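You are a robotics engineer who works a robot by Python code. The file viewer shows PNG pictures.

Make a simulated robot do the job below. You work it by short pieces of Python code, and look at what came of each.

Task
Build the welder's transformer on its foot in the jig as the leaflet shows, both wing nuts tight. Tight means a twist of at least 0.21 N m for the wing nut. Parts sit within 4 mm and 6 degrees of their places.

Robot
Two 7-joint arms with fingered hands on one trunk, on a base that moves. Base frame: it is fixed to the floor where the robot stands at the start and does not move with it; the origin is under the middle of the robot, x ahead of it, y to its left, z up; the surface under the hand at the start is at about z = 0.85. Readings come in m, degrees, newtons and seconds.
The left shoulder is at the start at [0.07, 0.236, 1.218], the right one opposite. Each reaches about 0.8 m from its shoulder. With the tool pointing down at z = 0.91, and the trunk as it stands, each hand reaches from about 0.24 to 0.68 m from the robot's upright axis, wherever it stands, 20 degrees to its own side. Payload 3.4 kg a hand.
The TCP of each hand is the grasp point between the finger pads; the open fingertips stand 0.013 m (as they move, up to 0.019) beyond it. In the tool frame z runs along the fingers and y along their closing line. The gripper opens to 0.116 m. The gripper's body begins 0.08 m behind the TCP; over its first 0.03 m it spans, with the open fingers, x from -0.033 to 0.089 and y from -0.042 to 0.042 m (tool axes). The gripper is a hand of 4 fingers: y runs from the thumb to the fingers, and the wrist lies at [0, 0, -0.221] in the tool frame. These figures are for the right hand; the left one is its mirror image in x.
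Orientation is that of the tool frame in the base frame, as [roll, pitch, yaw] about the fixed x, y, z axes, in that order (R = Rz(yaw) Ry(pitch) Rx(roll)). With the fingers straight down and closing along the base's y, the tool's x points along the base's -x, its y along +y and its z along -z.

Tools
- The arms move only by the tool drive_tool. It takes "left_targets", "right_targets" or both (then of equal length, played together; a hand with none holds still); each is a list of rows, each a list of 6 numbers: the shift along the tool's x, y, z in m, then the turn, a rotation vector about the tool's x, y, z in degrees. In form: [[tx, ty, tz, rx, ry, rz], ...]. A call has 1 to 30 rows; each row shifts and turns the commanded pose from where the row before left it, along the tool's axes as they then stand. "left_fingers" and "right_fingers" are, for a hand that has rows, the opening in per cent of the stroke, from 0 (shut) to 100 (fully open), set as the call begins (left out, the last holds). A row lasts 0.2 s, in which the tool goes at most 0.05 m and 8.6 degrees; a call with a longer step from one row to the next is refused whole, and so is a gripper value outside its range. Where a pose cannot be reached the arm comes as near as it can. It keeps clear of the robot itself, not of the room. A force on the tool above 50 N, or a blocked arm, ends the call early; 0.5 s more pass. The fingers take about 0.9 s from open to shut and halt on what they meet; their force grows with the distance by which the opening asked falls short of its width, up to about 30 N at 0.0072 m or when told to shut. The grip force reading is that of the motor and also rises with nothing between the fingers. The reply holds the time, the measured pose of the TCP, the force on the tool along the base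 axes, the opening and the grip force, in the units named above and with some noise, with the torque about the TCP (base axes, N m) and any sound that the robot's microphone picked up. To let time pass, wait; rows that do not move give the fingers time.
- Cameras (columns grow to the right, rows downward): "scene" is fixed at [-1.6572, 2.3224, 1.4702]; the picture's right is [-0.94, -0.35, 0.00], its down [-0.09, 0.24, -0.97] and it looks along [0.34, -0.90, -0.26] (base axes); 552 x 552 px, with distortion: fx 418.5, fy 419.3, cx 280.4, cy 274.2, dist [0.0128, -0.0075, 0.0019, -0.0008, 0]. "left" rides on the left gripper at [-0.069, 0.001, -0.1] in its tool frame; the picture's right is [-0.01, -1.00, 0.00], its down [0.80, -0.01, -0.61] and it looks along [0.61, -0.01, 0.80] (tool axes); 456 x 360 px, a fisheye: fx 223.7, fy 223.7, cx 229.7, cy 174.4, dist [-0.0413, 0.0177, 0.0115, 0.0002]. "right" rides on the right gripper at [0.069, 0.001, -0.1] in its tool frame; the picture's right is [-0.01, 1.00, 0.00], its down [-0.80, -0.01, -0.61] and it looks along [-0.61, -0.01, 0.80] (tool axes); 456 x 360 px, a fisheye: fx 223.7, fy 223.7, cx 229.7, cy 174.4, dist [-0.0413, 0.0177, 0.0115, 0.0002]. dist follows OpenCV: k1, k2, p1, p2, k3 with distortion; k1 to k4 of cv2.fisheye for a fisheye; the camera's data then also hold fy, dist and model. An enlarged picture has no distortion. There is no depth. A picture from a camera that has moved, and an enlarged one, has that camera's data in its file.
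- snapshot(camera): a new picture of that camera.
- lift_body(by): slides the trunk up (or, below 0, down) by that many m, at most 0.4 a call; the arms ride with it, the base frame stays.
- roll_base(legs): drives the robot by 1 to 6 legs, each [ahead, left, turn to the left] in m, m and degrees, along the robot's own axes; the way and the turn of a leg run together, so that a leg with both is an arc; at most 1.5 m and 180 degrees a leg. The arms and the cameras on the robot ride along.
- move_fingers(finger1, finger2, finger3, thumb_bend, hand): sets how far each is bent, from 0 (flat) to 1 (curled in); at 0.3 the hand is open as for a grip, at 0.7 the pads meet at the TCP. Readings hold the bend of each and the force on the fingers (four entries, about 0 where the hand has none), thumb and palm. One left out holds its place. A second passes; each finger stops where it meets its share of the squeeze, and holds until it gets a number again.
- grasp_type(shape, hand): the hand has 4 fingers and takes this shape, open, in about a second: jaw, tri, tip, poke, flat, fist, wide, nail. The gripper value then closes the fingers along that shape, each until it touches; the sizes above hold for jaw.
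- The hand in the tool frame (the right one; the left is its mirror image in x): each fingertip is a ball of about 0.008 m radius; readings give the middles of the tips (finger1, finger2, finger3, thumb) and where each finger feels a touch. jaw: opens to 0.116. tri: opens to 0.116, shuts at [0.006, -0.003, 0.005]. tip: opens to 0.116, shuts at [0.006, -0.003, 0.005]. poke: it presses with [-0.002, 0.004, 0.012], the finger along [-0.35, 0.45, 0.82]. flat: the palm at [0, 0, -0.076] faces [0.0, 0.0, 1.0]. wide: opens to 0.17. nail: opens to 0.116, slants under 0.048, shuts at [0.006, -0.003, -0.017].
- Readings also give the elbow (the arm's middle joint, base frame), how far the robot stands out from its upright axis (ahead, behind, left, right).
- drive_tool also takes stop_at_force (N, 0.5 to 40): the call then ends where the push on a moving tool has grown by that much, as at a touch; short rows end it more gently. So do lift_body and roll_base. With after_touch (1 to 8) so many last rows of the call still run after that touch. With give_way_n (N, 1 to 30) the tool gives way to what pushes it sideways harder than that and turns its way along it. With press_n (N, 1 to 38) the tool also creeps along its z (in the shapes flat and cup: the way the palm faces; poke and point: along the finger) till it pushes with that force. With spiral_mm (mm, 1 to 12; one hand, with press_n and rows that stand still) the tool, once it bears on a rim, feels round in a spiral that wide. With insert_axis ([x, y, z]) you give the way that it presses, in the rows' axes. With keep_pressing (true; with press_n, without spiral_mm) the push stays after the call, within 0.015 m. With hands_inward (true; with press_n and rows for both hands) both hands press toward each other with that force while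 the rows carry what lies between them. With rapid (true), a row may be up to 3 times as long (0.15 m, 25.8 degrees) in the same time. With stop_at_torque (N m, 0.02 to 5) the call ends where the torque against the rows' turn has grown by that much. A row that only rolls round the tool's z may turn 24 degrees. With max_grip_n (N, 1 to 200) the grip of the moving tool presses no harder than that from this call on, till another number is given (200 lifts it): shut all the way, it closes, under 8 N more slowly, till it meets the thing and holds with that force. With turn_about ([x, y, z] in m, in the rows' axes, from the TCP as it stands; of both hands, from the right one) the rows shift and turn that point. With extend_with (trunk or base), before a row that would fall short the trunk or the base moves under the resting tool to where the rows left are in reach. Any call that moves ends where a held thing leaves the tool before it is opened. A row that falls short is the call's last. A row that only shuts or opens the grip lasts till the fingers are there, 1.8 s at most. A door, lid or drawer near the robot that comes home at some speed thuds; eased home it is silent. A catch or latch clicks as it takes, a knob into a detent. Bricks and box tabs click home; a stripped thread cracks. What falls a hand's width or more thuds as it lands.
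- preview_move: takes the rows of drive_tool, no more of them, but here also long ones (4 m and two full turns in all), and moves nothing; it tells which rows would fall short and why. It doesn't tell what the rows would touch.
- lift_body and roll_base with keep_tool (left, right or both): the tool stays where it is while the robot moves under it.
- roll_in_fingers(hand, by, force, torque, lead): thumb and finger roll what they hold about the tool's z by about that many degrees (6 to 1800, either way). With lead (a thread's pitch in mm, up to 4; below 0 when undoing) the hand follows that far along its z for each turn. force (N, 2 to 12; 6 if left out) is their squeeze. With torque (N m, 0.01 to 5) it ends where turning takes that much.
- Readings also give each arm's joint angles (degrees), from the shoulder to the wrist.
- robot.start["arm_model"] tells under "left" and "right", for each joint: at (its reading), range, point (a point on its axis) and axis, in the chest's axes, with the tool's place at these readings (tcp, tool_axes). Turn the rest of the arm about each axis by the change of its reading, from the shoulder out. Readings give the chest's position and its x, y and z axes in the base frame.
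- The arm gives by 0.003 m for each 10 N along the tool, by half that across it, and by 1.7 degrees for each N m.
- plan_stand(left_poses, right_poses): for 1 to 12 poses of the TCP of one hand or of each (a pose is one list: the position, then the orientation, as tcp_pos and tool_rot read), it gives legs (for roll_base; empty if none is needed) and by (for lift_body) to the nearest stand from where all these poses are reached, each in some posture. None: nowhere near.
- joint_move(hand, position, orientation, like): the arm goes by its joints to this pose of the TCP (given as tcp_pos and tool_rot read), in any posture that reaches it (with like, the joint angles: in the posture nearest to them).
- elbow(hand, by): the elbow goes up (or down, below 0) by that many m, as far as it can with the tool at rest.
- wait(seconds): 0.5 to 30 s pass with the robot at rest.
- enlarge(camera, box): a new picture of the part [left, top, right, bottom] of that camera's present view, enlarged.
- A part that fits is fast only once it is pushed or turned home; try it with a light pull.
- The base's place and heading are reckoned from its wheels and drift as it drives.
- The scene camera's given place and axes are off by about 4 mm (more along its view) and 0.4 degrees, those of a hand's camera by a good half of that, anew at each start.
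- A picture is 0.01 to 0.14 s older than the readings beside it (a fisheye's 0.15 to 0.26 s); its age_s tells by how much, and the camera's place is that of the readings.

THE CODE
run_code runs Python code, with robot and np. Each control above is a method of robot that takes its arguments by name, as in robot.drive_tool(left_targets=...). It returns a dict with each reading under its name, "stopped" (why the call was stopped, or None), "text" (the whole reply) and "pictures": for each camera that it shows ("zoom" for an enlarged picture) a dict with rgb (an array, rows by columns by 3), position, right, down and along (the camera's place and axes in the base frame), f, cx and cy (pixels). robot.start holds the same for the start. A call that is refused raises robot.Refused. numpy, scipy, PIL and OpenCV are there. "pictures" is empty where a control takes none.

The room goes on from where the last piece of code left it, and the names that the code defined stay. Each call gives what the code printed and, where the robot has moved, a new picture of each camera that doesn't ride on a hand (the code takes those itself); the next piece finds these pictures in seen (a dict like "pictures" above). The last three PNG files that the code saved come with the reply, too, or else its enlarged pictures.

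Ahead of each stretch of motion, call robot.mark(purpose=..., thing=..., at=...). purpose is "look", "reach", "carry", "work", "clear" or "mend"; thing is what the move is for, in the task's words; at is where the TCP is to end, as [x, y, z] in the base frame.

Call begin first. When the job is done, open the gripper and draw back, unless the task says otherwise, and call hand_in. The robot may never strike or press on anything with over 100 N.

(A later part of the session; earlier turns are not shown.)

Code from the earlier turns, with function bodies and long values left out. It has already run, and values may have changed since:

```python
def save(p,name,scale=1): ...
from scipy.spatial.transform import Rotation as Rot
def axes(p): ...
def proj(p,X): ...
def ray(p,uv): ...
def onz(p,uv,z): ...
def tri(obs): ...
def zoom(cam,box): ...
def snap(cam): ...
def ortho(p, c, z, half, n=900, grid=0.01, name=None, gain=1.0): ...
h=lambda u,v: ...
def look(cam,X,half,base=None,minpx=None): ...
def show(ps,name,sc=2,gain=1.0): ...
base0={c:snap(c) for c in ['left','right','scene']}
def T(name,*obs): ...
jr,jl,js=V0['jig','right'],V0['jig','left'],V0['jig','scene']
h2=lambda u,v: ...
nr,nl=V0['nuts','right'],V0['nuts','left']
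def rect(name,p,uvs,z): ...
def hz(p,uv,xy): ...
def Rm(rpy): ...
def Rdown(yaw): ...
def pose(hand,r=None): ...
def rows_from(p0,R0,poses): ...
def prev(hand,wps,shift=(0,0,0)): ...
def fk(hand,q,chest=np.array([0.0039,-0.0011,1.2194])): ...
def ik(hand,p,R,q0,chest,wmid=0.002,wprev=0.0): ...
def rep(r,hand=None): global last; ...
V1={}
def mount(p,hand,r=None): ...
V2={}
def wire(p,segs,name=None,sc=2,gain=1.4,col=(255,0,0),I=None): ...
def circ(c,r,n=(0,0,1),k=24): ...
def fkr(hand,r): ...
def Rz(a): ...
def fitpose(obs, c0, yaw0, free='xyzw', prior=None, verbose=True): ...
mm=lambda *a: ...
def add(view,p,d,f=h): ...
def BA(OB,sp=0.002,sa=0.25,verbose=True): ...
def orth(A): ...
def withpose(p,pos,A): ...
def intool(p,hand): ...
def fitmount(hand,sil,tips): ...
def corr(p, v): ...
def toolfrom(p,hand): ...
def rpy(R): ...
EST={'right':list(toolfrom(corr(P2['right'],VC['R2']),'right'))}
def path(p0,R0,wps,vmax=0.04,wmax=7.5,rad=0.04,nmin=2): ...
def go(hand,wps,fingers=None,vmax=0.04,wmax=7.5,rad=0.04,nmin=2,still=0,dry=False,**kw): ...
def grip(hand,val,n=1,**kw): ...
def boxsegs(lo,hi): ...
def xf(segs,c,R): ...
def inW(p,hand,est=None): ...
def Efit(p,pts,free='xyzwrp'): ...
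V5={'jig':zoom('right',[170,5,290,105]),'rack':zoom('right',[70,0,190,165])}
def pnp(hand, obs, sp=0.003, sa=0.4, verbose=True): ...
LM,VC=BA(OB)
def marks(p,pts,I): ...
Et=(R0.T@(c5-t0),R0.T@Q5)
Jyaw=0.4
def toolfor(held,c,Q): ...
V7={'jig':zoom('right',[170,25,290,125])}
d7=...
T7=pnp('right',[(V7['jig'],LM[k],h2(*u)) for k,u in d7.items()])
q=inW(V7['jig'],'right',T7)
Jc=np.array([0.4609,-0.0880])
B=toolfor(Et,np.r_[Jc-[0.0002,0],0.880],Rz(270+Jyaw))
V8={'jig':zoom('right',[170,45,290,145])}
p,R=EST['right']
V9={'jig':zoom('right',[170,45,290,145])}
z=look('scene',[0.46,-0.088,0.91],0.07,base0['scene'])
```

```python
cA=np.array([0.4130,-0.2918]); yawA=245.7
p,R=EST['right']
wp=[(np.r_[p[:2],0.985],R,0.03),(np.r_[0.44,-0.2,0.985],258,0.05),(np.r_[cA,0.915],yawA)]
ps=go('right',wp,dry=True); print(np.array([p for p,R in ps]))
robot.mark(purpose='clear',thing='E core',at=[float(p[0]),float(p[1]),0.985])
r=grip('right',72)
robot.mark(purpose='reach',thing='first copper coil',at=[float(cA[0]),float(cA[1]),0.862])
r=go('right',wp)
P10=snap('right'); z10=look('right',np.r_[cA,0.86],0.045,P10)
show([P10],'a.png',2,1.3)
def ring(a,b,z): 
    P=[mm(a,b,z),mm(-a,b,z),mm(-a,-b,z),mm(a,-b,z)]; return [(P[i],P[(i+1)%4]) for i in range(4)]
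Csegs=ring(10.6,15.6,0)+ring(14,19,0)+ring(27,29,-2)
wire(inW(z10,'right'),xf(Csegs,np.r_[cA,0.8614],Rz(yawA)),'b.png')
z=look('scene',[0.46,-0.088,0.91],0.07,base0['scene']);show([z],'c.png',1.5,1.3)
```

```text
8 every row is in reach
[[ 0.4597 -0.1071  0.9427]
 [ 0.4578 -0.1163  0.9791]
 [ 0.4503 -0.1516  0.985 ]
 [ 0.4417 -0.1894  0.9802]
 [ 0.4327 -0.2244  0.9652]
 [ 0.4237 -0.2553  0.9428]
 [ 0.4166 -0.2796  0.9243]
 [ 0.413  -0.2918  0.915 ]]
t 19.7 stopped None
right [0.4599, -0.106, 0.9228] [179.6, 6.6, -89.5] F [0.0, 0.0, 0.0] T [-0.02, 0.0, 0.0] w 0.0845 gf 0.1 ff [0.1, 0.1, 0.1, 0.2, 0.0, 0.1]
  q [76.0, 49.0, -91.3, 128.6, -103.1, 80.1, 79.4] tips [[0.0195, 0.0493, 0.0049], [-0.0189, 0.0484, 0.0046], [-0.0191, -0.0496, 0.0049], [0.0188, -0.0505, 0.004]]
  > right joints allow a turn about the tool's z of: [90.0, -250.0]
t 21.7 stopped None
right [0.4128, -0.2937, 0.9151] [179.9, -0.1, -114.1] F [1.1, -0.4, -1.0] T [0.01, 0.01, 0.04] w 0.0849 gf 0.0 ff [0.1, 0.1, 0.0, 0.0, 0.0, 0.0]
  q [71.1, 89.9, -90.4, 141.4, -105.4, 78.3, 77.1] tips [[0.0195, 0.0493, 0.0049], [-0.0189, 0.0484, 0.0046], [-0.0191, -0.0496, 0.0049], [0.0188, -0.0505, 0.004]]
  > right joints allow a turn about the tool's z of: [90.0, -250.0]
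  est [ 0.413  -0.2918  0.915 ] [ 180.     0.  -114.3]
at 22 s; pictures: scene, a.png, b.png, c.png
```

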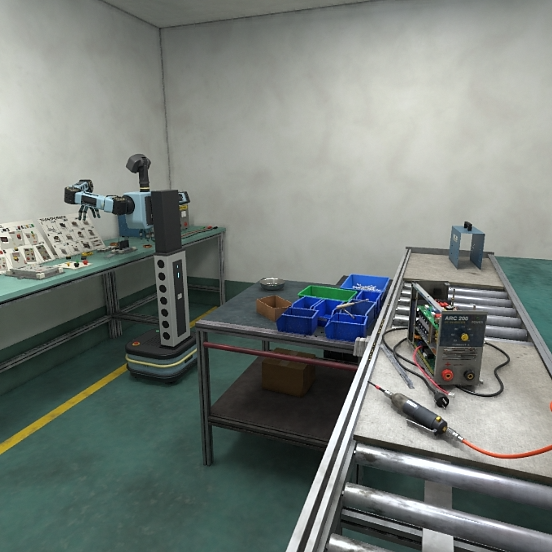

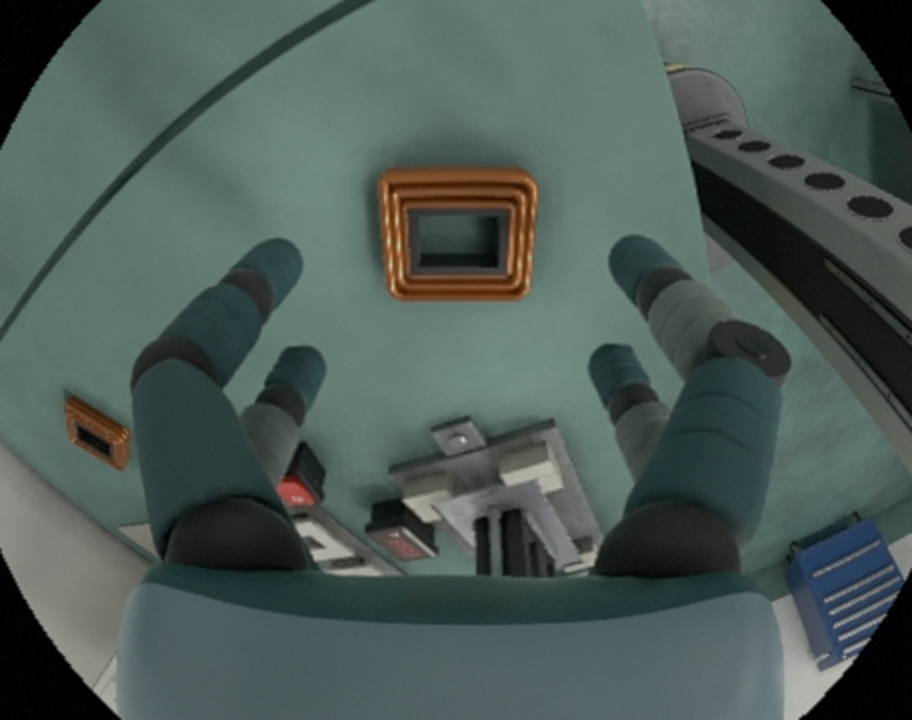

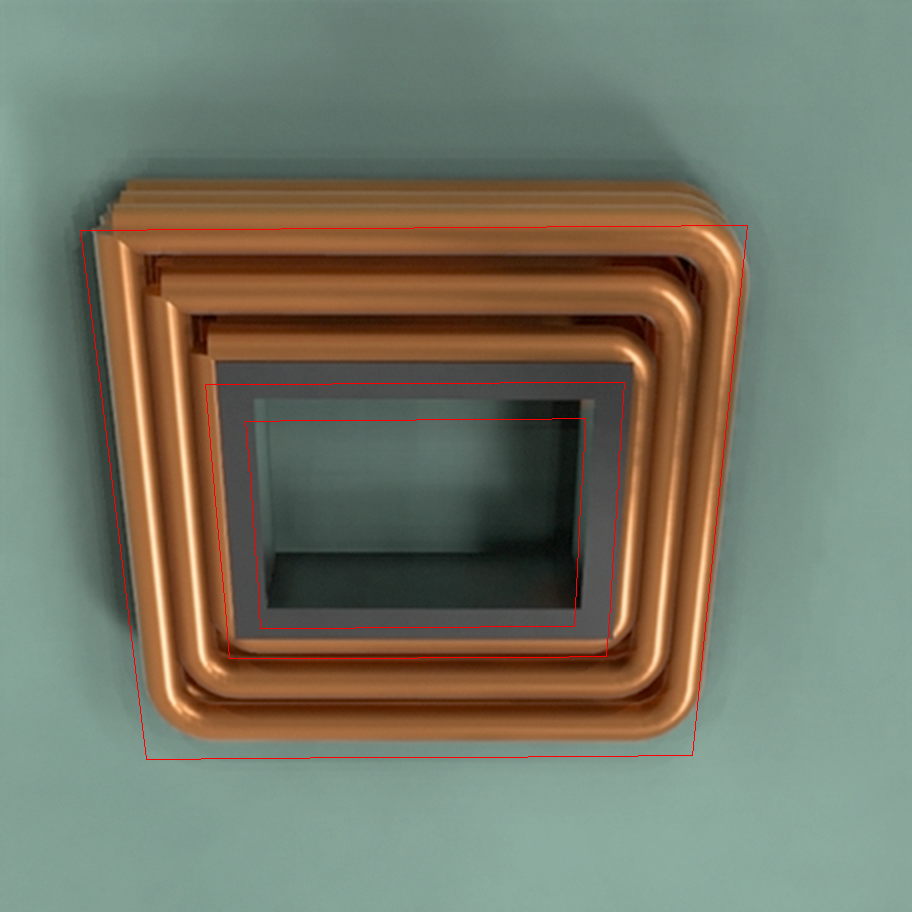

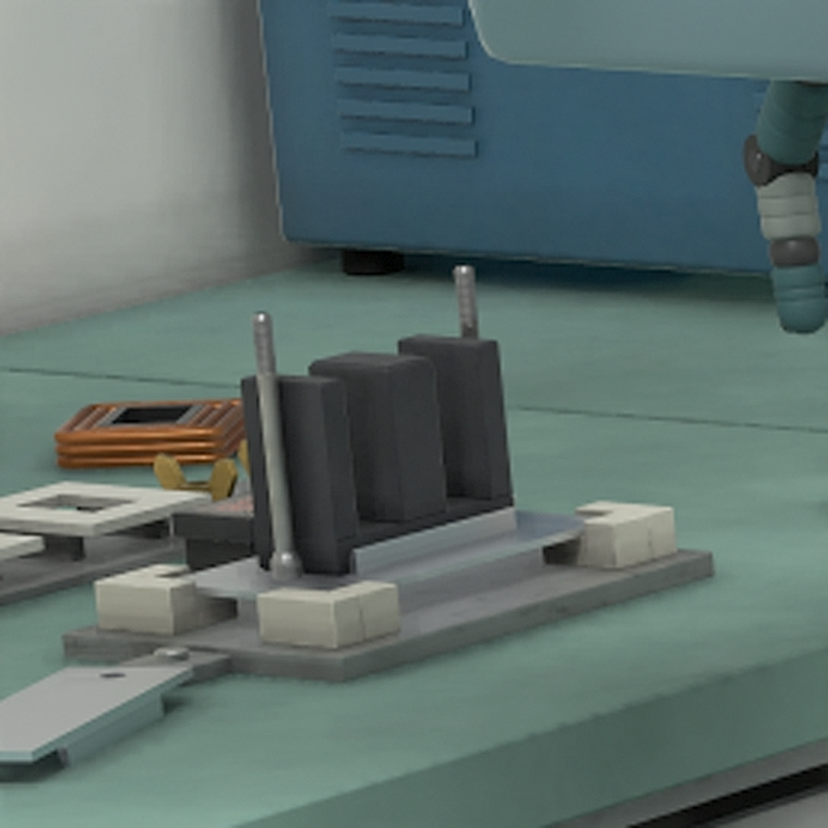

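```python
# ring parts: model x toward the camera, y to the picture's left, z up; corners given as near-left, near-right, far-right, far-left
def ringobs(q,a,b,z,uvs,f=h):
    M=[mm(a,b,z),mm(a,-b,z),mm(-a,-b,z),mm(-a,b,z)]
    return [(q,m,f(*uv)) for m,uv in zip(M,uvs) if uv is not None]
def held(hand,c,Q):
    t,R=EST[hand]; o=(R.T@(c-t),R.T@Q); print(' in tool',o[0],np.degrees(Rot.from_matrix(o[1]@np.diag([1,-1,-1])).as_rotvec()).round(2)); return o
q=inW(z10,'right')
obs=ringobs(q,10.6,15.6,0,[(254,400),(595,399),(582,608),(267,608)])+ringobs(q,14,19,0,[(215,361),(635,361),(613,638),(236,638)])
c,Q=fitpose(obs,np.r_[cA,0.8614],yawA); held('right',c,Q)
c,Q=fitpose(obs,np.r_[cA,0.8614],yawA,'xyw'); held('right',c,Q)
rect('hole',q,[h(254,400),h(595,399),h(582,608),h(267,608)],0.8614)
rect('bob',q,[h(215,361),h(635,361),h(613,638),h(236,638)],0.8614)
n=Q[:,0]; d=ray(q,h(425,552)); X=q['position']+d*((c-0.0106*n-q['position'])@n)/(d@n); print('inner wall bottom',X)
```

```text
pose [ 0.4116 -0.293   0.8604] yaw 245.32 tilt 0.00 0.00 res mm [0.15 0.06 0.03 0.05 0.06 0.08 0.08 0.07]
 in tool [0.0016 0.0008 0.0546] [ 0.   -0.    0.38]
pose [ 0.4114 -0.2934  0.8614] yaw 245.32 tilt 0.00 0.00 res mm [0.19 0.12 0.09 0.07 0.15 0.08 0.23 0.21]
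 in tool [0.0021 0.0008 0.0536] [ 0.   -0.    0.38]
hole c [ 0.4115 -0.2933  0.8614] sides [np.float64(31.1), np.float64(21.0), np.float64(31.1), np.float64(20.9)] ang [np.float64(155.5), np.float64(65.3), np.float64(-24.7), np.float64(-114.7)]
bob c [ 0.4114 -0.2934  0.8614] sides [np.float64(37.8), np.float64(27.8), np.float64(37.6), np.float64(27.8)] ang [np.float64(155.3), np.float64(65.1), np.float64(-24.7), np.float64(-114.6)]
inner wall bottom [ 0.4158 -0.2837  0.8486]
at 22 s; pictures: none, as the robot has not moved
```

```python
gA=np.array([0.4116,-0.2931,0.8620]); yawA=245.3
r=go('right',[(gA,yawA)],fingers=64,vmax=0.018)
z11=zoom('right',[140,95,320,215])
z=look('scene',gA,0.06,base0['scene'])
show([z11],'a.png',2,1.3);show([z],'b.png',1.6,1.3)
```

```text
t 23.2 stopped None
right [0.4117, -0.2925, 0.8633] [179.9, 0.0, -114.6] F [1.0, 0.6, 1.5] T [0.04, 0.03, -0.01] w 0.0751 gf 0.1 ff [0.3, 0.6, 0.0, 0.0, 0.0, 0.0]
  q [64.5, 86.5, -95.0, 136.8, -114.3, 70.9, 79.2] tips [[0.019, 0.0443, 0.0048], [-0.0182, 0.0451, 0.0042], [-0.0186, -0.0452, 0.005], [0.0194, -0.0454, 0.0055]]
  > right joints allow a turn about the tool's z of: [90.0, -250.0]
  est [ 0.4116 -0.2931  0.862 ] [-180.     0.  -114.7]
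at 23 s; pictures: scene, a.png, b.png
```

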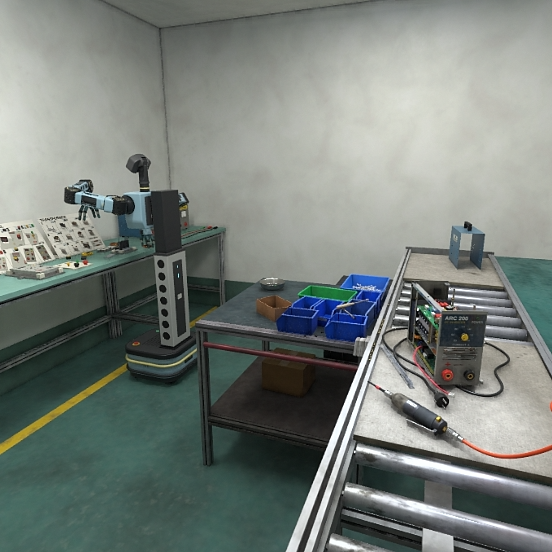

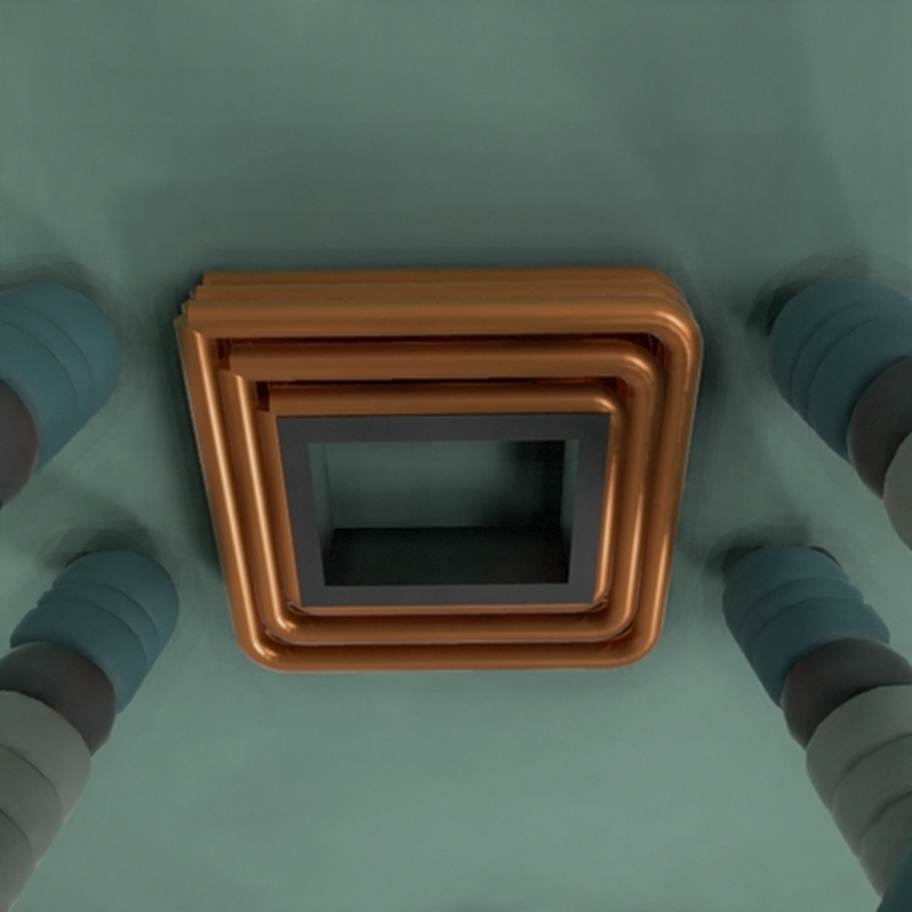

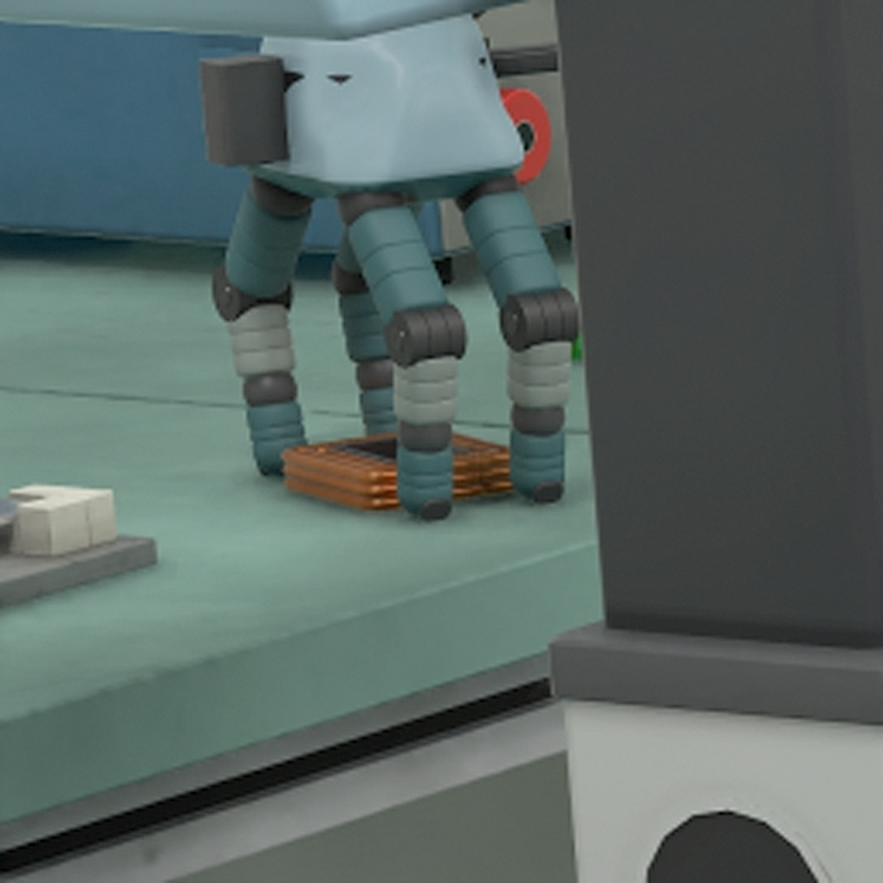

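```python
r=grip('right',0,max_grip_n=10)
z12=zoom('right',[140,95,320,215])
robot.mark(purpose='carry',thing='first copper coil onto the core',at=[0.4609,-0.088,0.893])
p,R=EST['right']
r=go('right',[(p+[0,0,0.02],R)],vmax=0.006)
z13=zoom('right',[140,95,320,215])
show([z12,z13],'a.png',2,1.3)
```

```text
t 24.2 stopped None
right [0.4121, -0.2926, 0.8638] [-180.0, 0.1, -114.6] F [0.6, 0.1, 1.8] T [0.04, 0.0, -0.03] w 0.0581 gf 0.1 ff [0.9, 0.4, 1.8, 0.0, 0.0, 0.0]
  q [64.5, 86.5, -94.9, 136.9, -114.3, 70.9, 79.1] tips [[0.0192, 0.0373, 0.0046], [-0.0192, 0.038, 0.0051], [-0.0184, -0.0345, 0.0052], [0.019, -0.037, 0.0048]]
  > right joints allow a turn about the tool's z of: [90.0, -250.0]
t 26.0 stopped None
right [0.4116, -0.2935, 0.8824] [-180.0, 0.1, -114.6] F [-0.1, 0.3, -1.0] T [-0.01, 0.0, 0.03] w 0.053 gf 10.2 ff [8.1, 8.8, 9.0, 0.1, 8.0, 0.0]
  q [66.1, 88.1, -92.7, 139.0, -111.3, 73.4, 78.5] tips [[0.0188, 0.0349, 0.0048], [-0.0191, 0.0354, 0.0056], [-0.019, -0.0337, 0.0037], [0.0188, -0.0343, 0.0037]]
  > right joints allow a turn about the tool's z of: [90.0, -250.0]
  est [ 0.4116 -0.2931  0.882 ] [-180.     0.  -114.7]
at 26 s; pictures: scene, a.png
```

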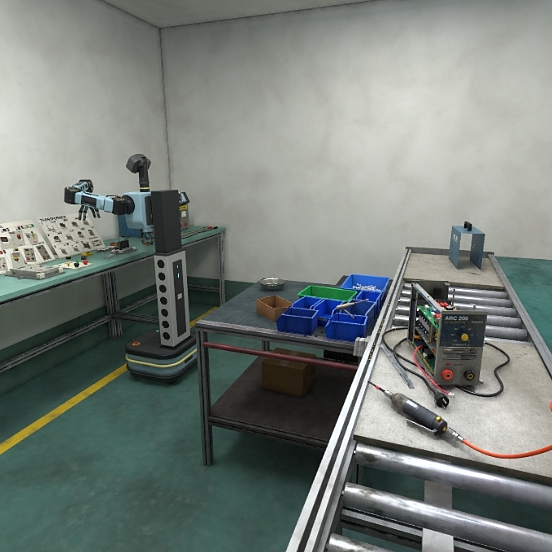

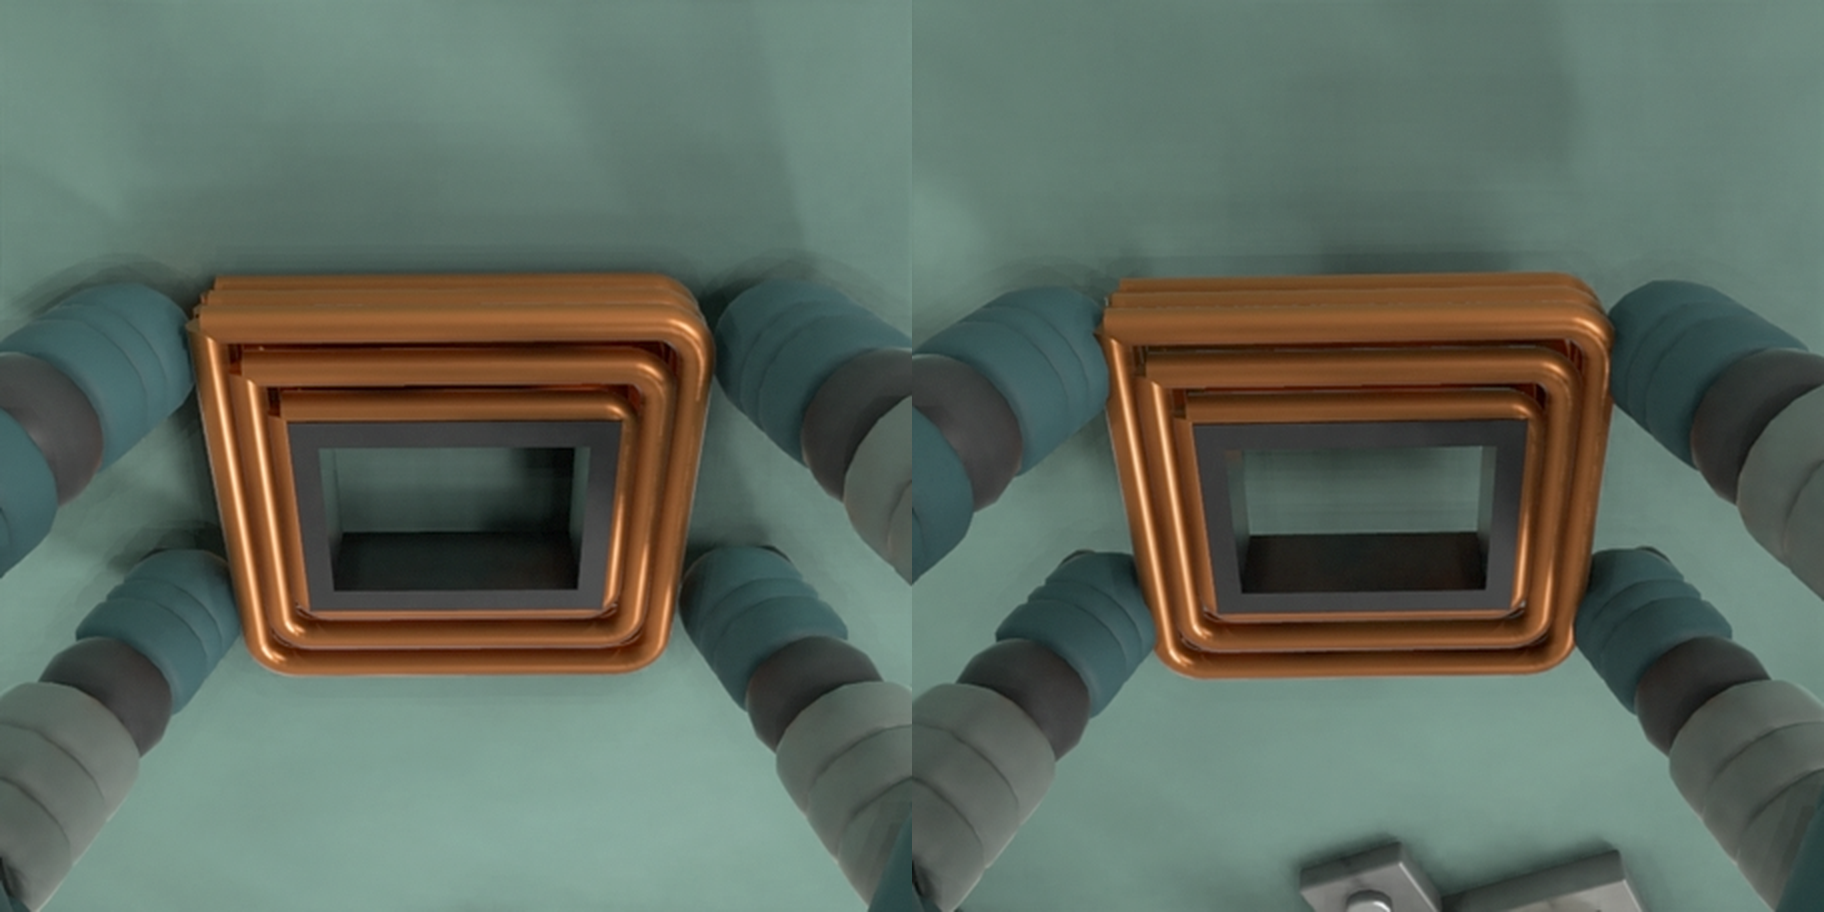

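```python
def ringfit(hand,p,hole,outer=None,dims=(14,19),f=h,free='xyzwrp',prior={'r':1.5,'p':1.5},z0=-0.001,bottom=None,th=12):
    q=inW(p,hand); t,R=EST[hand]
    obs=ringobs(q,10.6,15.6,0,hole,f)
    if outer: obs+=ringobs(q,dims[0],dims[1],0,outer,f)
    if bottom: obs+=ringobs(q,10.6,15.6,-th,bottom,f)
    sg=1 if hand=='right' else -1
    c,Q=fitpose(obs,t+R@[0,0,z0],rpy(R)[2]+(0 if sg==1 else 180),free,prior={k:v for k,v in prior.items() if k in free})
    if sg==-1: Q=Q@Rz(180)
    return held(hand,c,Q)
Ct=ringfit('right',z13,[(1226,449),(1497,446),(1486,591),(1242,593)],[(1194,423),(1528,420),(1513,610),(1216,613)],f=h2,bottom=[None,None,(1478,533),(1249,535)])
tp,tR=toolfor(Ct,np.r_[Jc,0.9495],Rz(270+Jyaw)); print(tp,rpy(tR))
p,R=EST['right']
wp=[(np.r_[0.418,-0.27,0.975],250,0.05),(np.r_[0.459,-0.095,0.985],269,0.022),(tp,tR)]
ps=go('right',wp,dry=True,vmax=0.03); print(np.array([p for p,R in ps]))
```

```text
pose [ 0.4119 -0.2916  0.8816] yaw -114.43 tilt 0.06 -0.08 res mm [0.08 0.09 0.18 0.16 0.2  0.23 0.25 0.18 0.14 0.2 ]
 in tool [-0.0015  0.0004  0.0004] [ 0.06  0.08 -0.27]
[ 0.4613 -0.0895  0.9499] [179.94   0.08 -89.87]
12 every row is in reach
[[ 0.4126 -0.2895  0.8965]
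 [ 0.4144 -0.2829  0.9229]
 [ 0.4168 -0.2738  0.9483]
 [ 0.4213 -0.2556  0.9677]
 [ 0.4272 -0.2308  0.9767]
 [ 0.4334 -0.2044  0.9787]
 [ 0.4396 -0.1779  0.9803]
 [ 0.4458 -0.1514  0.9818]
 [ 0.452  -0.125   0.9833]
 [ 0.4581 -0.0992  0.9799]
 [ 0.4606 -0.0912  0.9606]
 [ 0.4613 -0.0895  0.9499]]
at 26 s; pictures: scene
```

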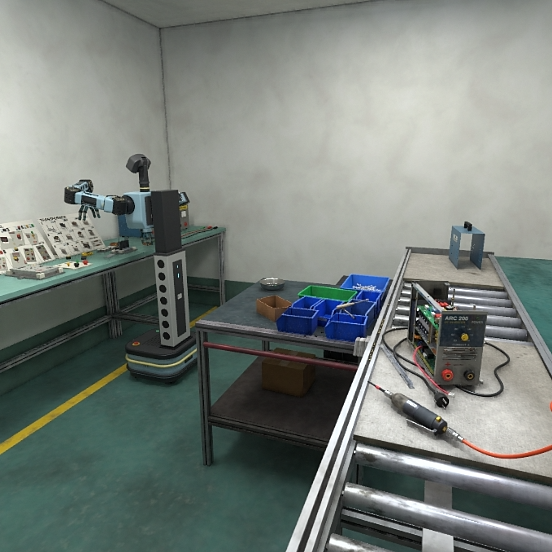

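```python
r=go('right',wp,vmax=0.03)
z14=zoom('right',[150,70,310,230]); z14b=zoom('right',[165,25,295,135])
show([z14,z14b],'a.png',2,1.5)
```

```text
t 29.0 stopped None
right [0.4607, -0.0883, 0.952] [179.8, -0.1, -89.6] F [-0.3, -0.8, -2.2] T [0.02, 0.02, 0.02] w 0.0529 gf 9.7 ff [8.1, 8.5, 8.7, 0.0, 8.1, 0.0]
  q [79.0, 39.5, -89.0, 125.6, -100.4, 90.0, 85.6] tips [[0.0188, 0.0349, 0.0048], [-0.0191, 0.0354, 0.0056], [-0.019, -0.0337, 0.0037], [0.0188, -0.0343, 0.0037]]
  > right joints allow a turn about the tool's z of: [90.0, -250.0]
  est [ 0.4613 -0.0895  0.9499] [179.94   0.08 -89.87]
at 29 s; pictures: scene, a.png
```

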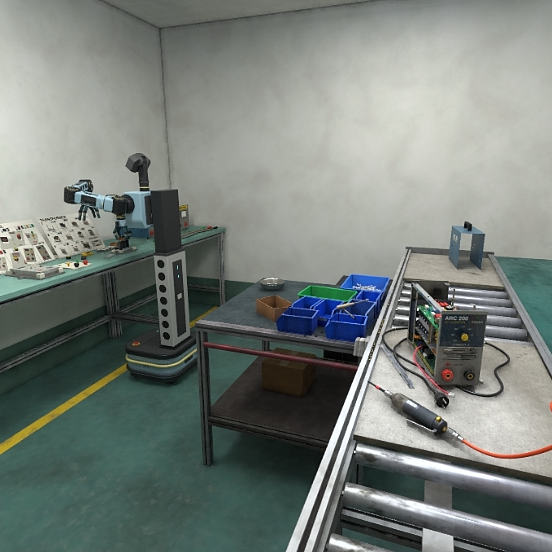

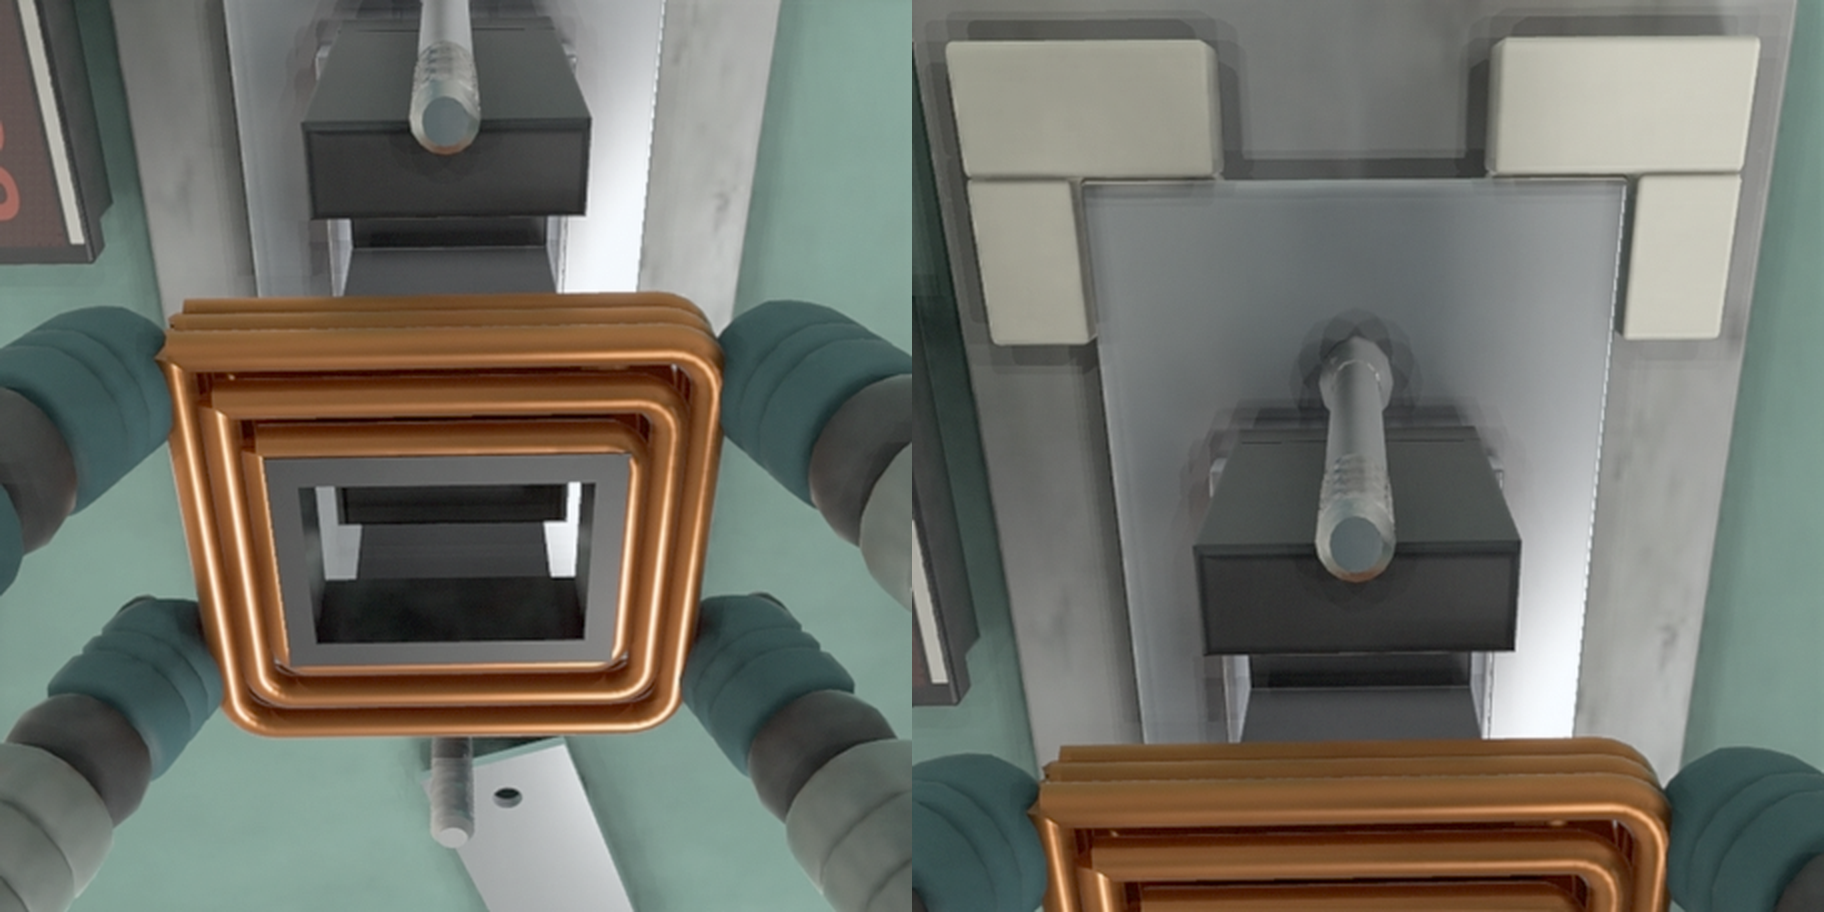

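```python
LM['studB']=np.array([0.4605,-0.0430,0.9499])
dA={'f--':(1627,178),'f+-':(1083,181),'studA':(1355,543),'blk--':(1623,338),'blk--o':(1492,174),'blk+-':(993,345),'b1':(1760,38),'b2':(947,43),'b3':(1720,337),'b4':(1089,344),'b5':(1216,177)}
T14=pnp('right',[(z14b,LM[k],h2(*u)) for k,u in dA.items()]+[(z14,LM['studA'],h(446,121)),(z14,LM['studB'],h(453,837))]); print(T14[0],rpy(T14[1]))
EST['right']=T14
qa,qb=inW(z14,'right'),inW(z14b,'right')
obs=[(qb,mm(40,15,59),h2(1194,544)),(qb,mm(40,-15,59),h2(1522,539)),(qb,mm(30,15,59),h2(1205,655)),(qb,mm(30,-15,59),h2(1515,652)),(qa,mm(-10,15,58.4),h(341,524)),(qa,mm(-10,-15,58.4),h(567,521)),(qb,mm(10,15,10),h2(1251,688)),(qb,mm(10,-15,10),h2(1471,686))]
cEE,QE=fitpose(obs,np.r_[Jc,0.870],270.4)
fitpose(obs,np.r_[Jc,0.870],270.4,'xyw')
rect('near leg',qb,[h2(1194,544),h2(1522,539),h2(1515,652),h2(1205,655)],0.929)
print(onz(qa,h(341,524),0.9285),onz(qa,h(567,521),0.9285))
Ct=ringfit('right',z14,[(299,488),(597,483),(584,639),(317,643)],[(263,459),(631,453),(614,661),(288,667)],bottom=[None,None,(577,576),(325,580)])
print('coil in W',T14[0]+T14[1]@Ct[0],rpy(T14[1]@Ct[1]))
```

```text
pnp corr [-0.08  1.49 -0.08 -0.19  0.26  0.23] res [0.21 0.79 0.05 0.41 0.04 0.17 0.13 0.33 0.08 0.2  0.09 0.1  0.33]
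[ 0.4612 -0.088   0.9498] [179.68  -0.11 -89.64]
pose [ 0.4604 -0.0874  0.8683] yaw 270.73 tilt 0.00 0.00 res mm [0.26 0.26 0.15 0.04 0.23 0.12 0.38 0.51]
pose [ 0.4604 -0.0881  0.87  ] yaw 270.73 tilt 0.00 0.00 res mm [0.16 0.22 0.25 0.25 0.63 0.54 0.38 0.54]
near leg c [ 0.4608 -0.1231  0.929 ] sides [np.float64(29.6), np.float64(10.1), np.float64(29.5), np.float64(10.0)] ang [np.float64(-179.3), np.float64(90.6), np.float64(0.4), np.float64(-88.7)]
[ 0.4748 -0.0785  0.9285] [ 0.4456 -0.0789  0.9285]
pose [ 0.4609 -0.0866  0.9496] yaw -89.14 tilt -0.01 -0.79 res mm [0.13 0.06 0.16 0.06 0.18 0.19 0.17 0.32 0.2  0.13]
 in tool [-0.0014  0.0003  0.0002] [ 0.31  0.69 -0.49]
coil in W [ 0.4609 -0.0866  0.9496] [ -0.01  -0.79 -89.14]
at 29 s; pictures: none, as the robot has not moved
```

```python
Lc=np.array([0.4604,-0.0877]); Lyaw=270.65
p,R=EST['right']; cnow=p+R@Ct[0]
R2=Rz(Lyaw-270.86)@Rdown(rpy(R)[2])
tgt=lambda z:np.r_[Lc,z]-R2@Ct[0]
r=go('right',[(tgt(0.9455),R2,0.002),(tgt(0.8875),R2)],vmax=0.005,stop_at_force=5)
z15=zoom('right',[150,90,310,250])
z=look('scene',[0.46,-0.088,0.91],0.06,base0['scene'])
show([z15],'a.png',2,1.5);show([z],'b.png',1.6,1.3)
```

```text
t 32.4 stopped stopped in row 14 (right hand): the force on the tool changed by as much as was asked; the commanded pose now lies on the row's line, as far along as the tool got
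right [0.4589, -0.0894, 0.8957] [-179.8, 0.3, -89.7] F [-0.6, 1.2, 0.4] T [0.01, 0.02, -0.03] w 0.0529 gf 9.7 ff [9.1, 8.9, 9.3, 0.0, 8.8, 0.1]
  q [75.0, 39.3, -95.2, 123.4, -108.3, 84.1, 85.2] tips [[0.0183, 0.0339, 0.0036], [-0.0191, 0.0354, 0.0056], [-0.019, -0.0337, 0.0037], [0.0188, -0.0343, 0.0037]]
  > right joints allow a turn about the tool's z of: [90.0, -260.0]
  > stopped in row 14 (right hand): the force on the tool changed by as much as was asked; the commanded pose now lies on the row's line, as far along as the tool got
  est [ 0.4594 -0.0891  0.8935] [180.     0.   -89.85]
at 32 s; pictures: scene, a.png, b.png
```

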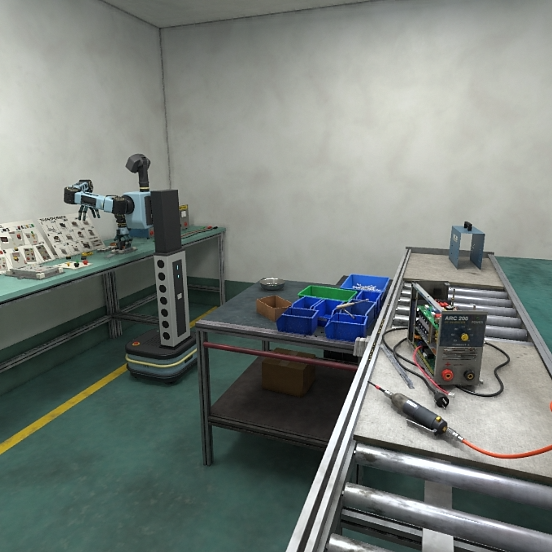

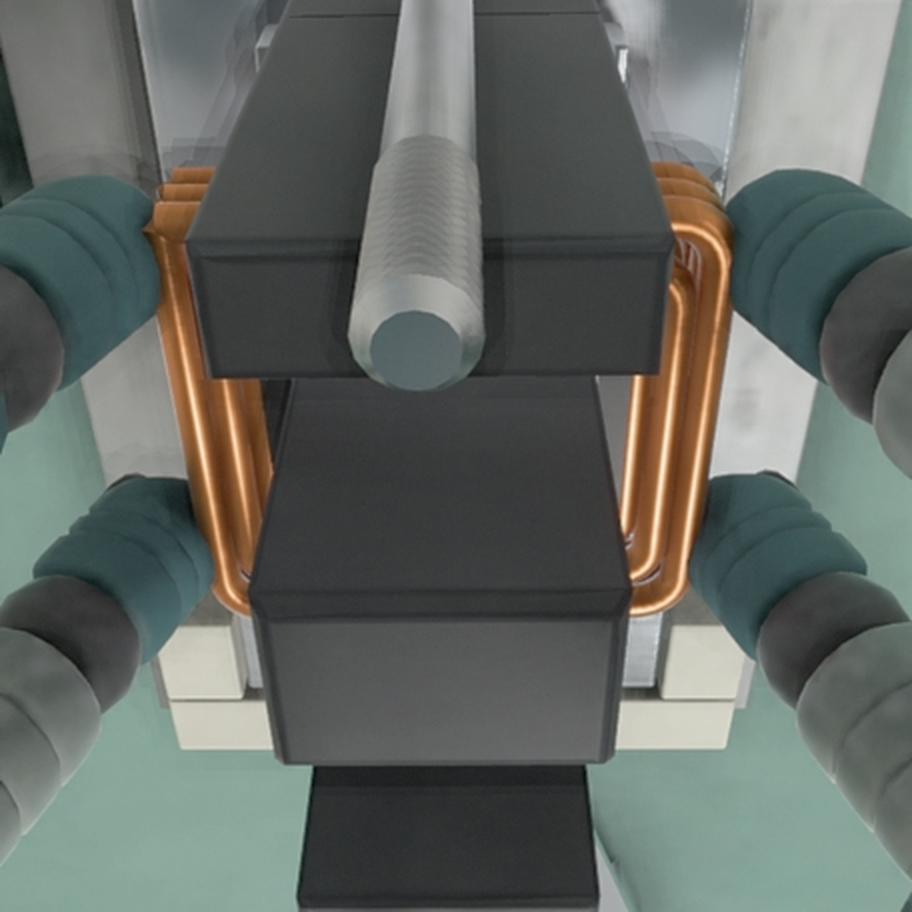

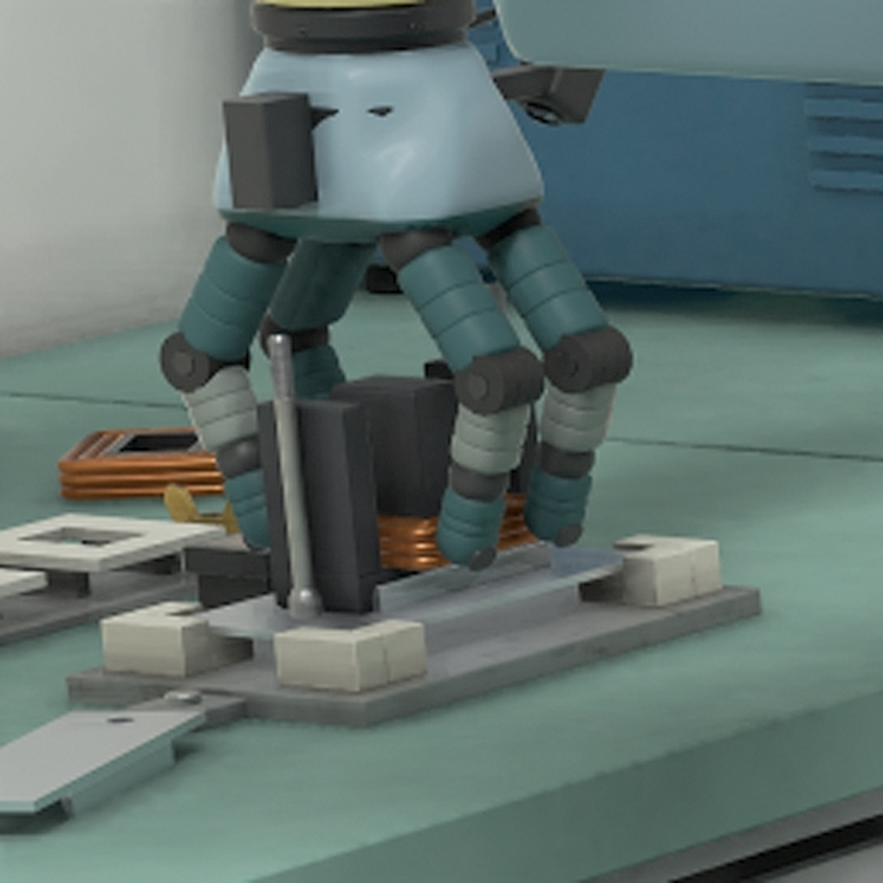

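```python
def EW(x,y,z): return np.r_[Lc,0.8692]+Rz(Lyaw)@mm(x,y,z)
obs=[(z15,EW(40,15,59),h(186,241)),(z15,EW(40,-15,59),h(674,236)),(z15,EW(30,15,59),h(210,379)),(z15,EW(30,-15,59),h(660,375)),(z15,EW(10,15,58.4),h(248,593)),(z15,EW(10,-15,58.4),h(632,589)),(z15,EW(-10,15,58.4),h(280,766)),(z15,EW(-10,-15,58.4),h(614,762)),(z15,EW(-30,15,59),h(297,905)),(z15,EW(-30,-15,59),h(600,902)),(z15,LM['studA'],h(416,350)),(z15,LM['blk++'],h(157,627))]
T15=pnp('right',obs[:-1]); print(T15[0],rpy(T15[1]))
q=inW(z15,'right',T15)
print('stud',onz(q,h(416,350),0.9497))
a,b,c_=corr(jr,VC['R0']),corr(jl,VC['L0']),corr(V1['rack'],VC['R1'])
print('display',tri([(a,h(79,846)),(b,h(742,80)),(c_,h2(1318,267))]),tri([(a,h(304,845)),(b,h(497,80)),(c_,h2(1557,264))]))
print('switch',tri([(corr(nr,VC['R0']),h(590,297)),(c_,h2(1104,399)),(corr(V5['rack'],VC['R5']),h2(1399,343))]))
S1=np.mean([LM[k] for k in ['s1A','s1B','s1C','s1D']],0);S2=np.mean([LM[k] for k in ['s2A','s2B','s2C','s2D']],0);print(S1,S2)
for k in 'ABCD': print(LM['s1'+k],LM['s2'+k])
q=corr(V2['rack'],VC['R2']); print('spacer underside',hz(q,h(606,339),LM['s1A'][:2]),hz(q,h(303,514),LM['s1C'][:2]))
```

```text
pnp corr [ 0.91 -0.37  0.17 -0.5   0.    0.07] res [0.11 0.06 0.17 0.07 0.31 0.33 0.44 0.15 0.25 0.28 0.48]
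[ 0.4603 -0.0895  0.8937] [180.    -0.5  -89.78]
stud [ 0.4611 -0.1324  0.9497]
display (array([ 0.5486, -0.1421,  0.8731]), [np.float64(0.1), np.float64(0.07), np.float64(0.06)]) (array([ 0.5483, -0.0923,  0.8737]), [np.float64(0.07), np.float64(0.06), np.float64(0.01)])
switch (array([ 0.5776, -0.1862,  0.8736]), [np.float64(0.16), np.float64(0.25), np.float64(0.11)])
[ 0.6164 -0.1271  0.8665] [ 0.616  -0.052   0.8665]
[ 0.5872 -0.1545  0.8666] [ 0.587  -0.0795  0.8665]
[ 0.5873 -0.1003  0.8664] [ 0.5867 -0.0251  0.8666]
[ 0.6456 -0.1539  0.8665] [ 0.6452 -0.0788  0.8665]
[ 0.6454 -0.0997  0.8666] [ 0.6452 -0.0244  0.8664]
spacer underside [ 0.5871 -0.1545  0.8635] [ 0.6453 -0.1537  0.8637]
at 32 s; pictures: none, as the robot has not moved
```

```python
EST['right']=[T15[0],Rdown(270.2)]
p,R=EST['right']
robot.mark(purpose='clear',thing='first copper coil',at=[float(p[0]),float(p[1]),0.975])
r=grip('right',64)
robot.mark(purpose='reach',thing='first white spacer',at=[0.6164,-0.1271,0.869])
wp=[(np.r_[p[:2],0.985],270.3,0.025),(np.r_[0.57,-0.115,0.975],270.5,0.04),(np.r_[S1[:2],0.905],270.5)]
ps=go('right',wp,dry=True); print(np.array([p for p,R in ps]))
r=go('right',wp)
z16=zoom('right',[150,65,310,205])
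Ssegs=ring(10.6,15.6,0)+ring(27.1,29.1,0)
wire(inW(z16,'right'),xf(Ssegs,S1,Rz(270.5)),'a.png',gain=1.1)
z=look('scene',[0.5,-0.1,0.9],0.09,base0['scene']);show([z],'b.png',1.6,1.3)
```

```text
t 33.5 stopped None
right [0.459, -0.0897, 0.896] [-179.7, 0.3, -89.7] F [-0.8, 0.0, 1.0] T [-0.04, -0.01, 0.0] w 0.0733 gf 0.1 ff [0.0, 0.0, 0.1, 0.1, 0.0, 0.0]
  q [75.0, 39.4, -95.2, 123.5, -108.3, 84.1, 85.2] tips [[0.0188, 0.0455, 0.0055], [-0.0182, 0.045, 0.0051], [-0.0187, -0.045, 0.0054], [0.0198, -0.0449, 0.0038]]
  > right joints allow a turn about the tool's z of: [90.0, -260.0]
9 every row is in reach
[[ 0.4603 -0.0895  0.9131]
 [ 0.4603 -0.0895  0.9484]
 [ 0.4695 -0.0917  0.9804]
 [ 0.5035 -0.0995  0.9811]
 [ 0.5377 -0.1075  0.9777]
 [ 0.5695 -0.1151  0.9652]
 [ 0.5932 -0.1211  0.94  ]
 [ 0.6087 -0.1251  0.9167]
 [ 0.6164 -0.1271  0.905 ]]
t 36.0 stopped None
right [0.6159, -0.1269, 0.9072] [-179.8, 0.2, -89.6] F [-0.5, -0.2, -0.3] T [0.01, 0.02, -0.01] w 0.0734 gf 0.1 ff [0.0, 0.1, 0.0, 0.0, 0.1, 0.0]
  q [77.2, 33.4, -88.6, 89.4, -100.9, 83.9, 56.0] tips [[0.0188, 0.0455, 0.0055], [-0.0182, 0.045, 0.0051], [-0.0187, -0.045, 0.0054], [0.0198, -0.0449, 0.0038]]
  > right joints allow a turn about the tool's z of: [120.0, -220.0]
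  est [ 0.6164 -0.1271  0.905 ] [180.    0.  -89.5]
at 36 s; pictures: scene, a.png, b.png
```

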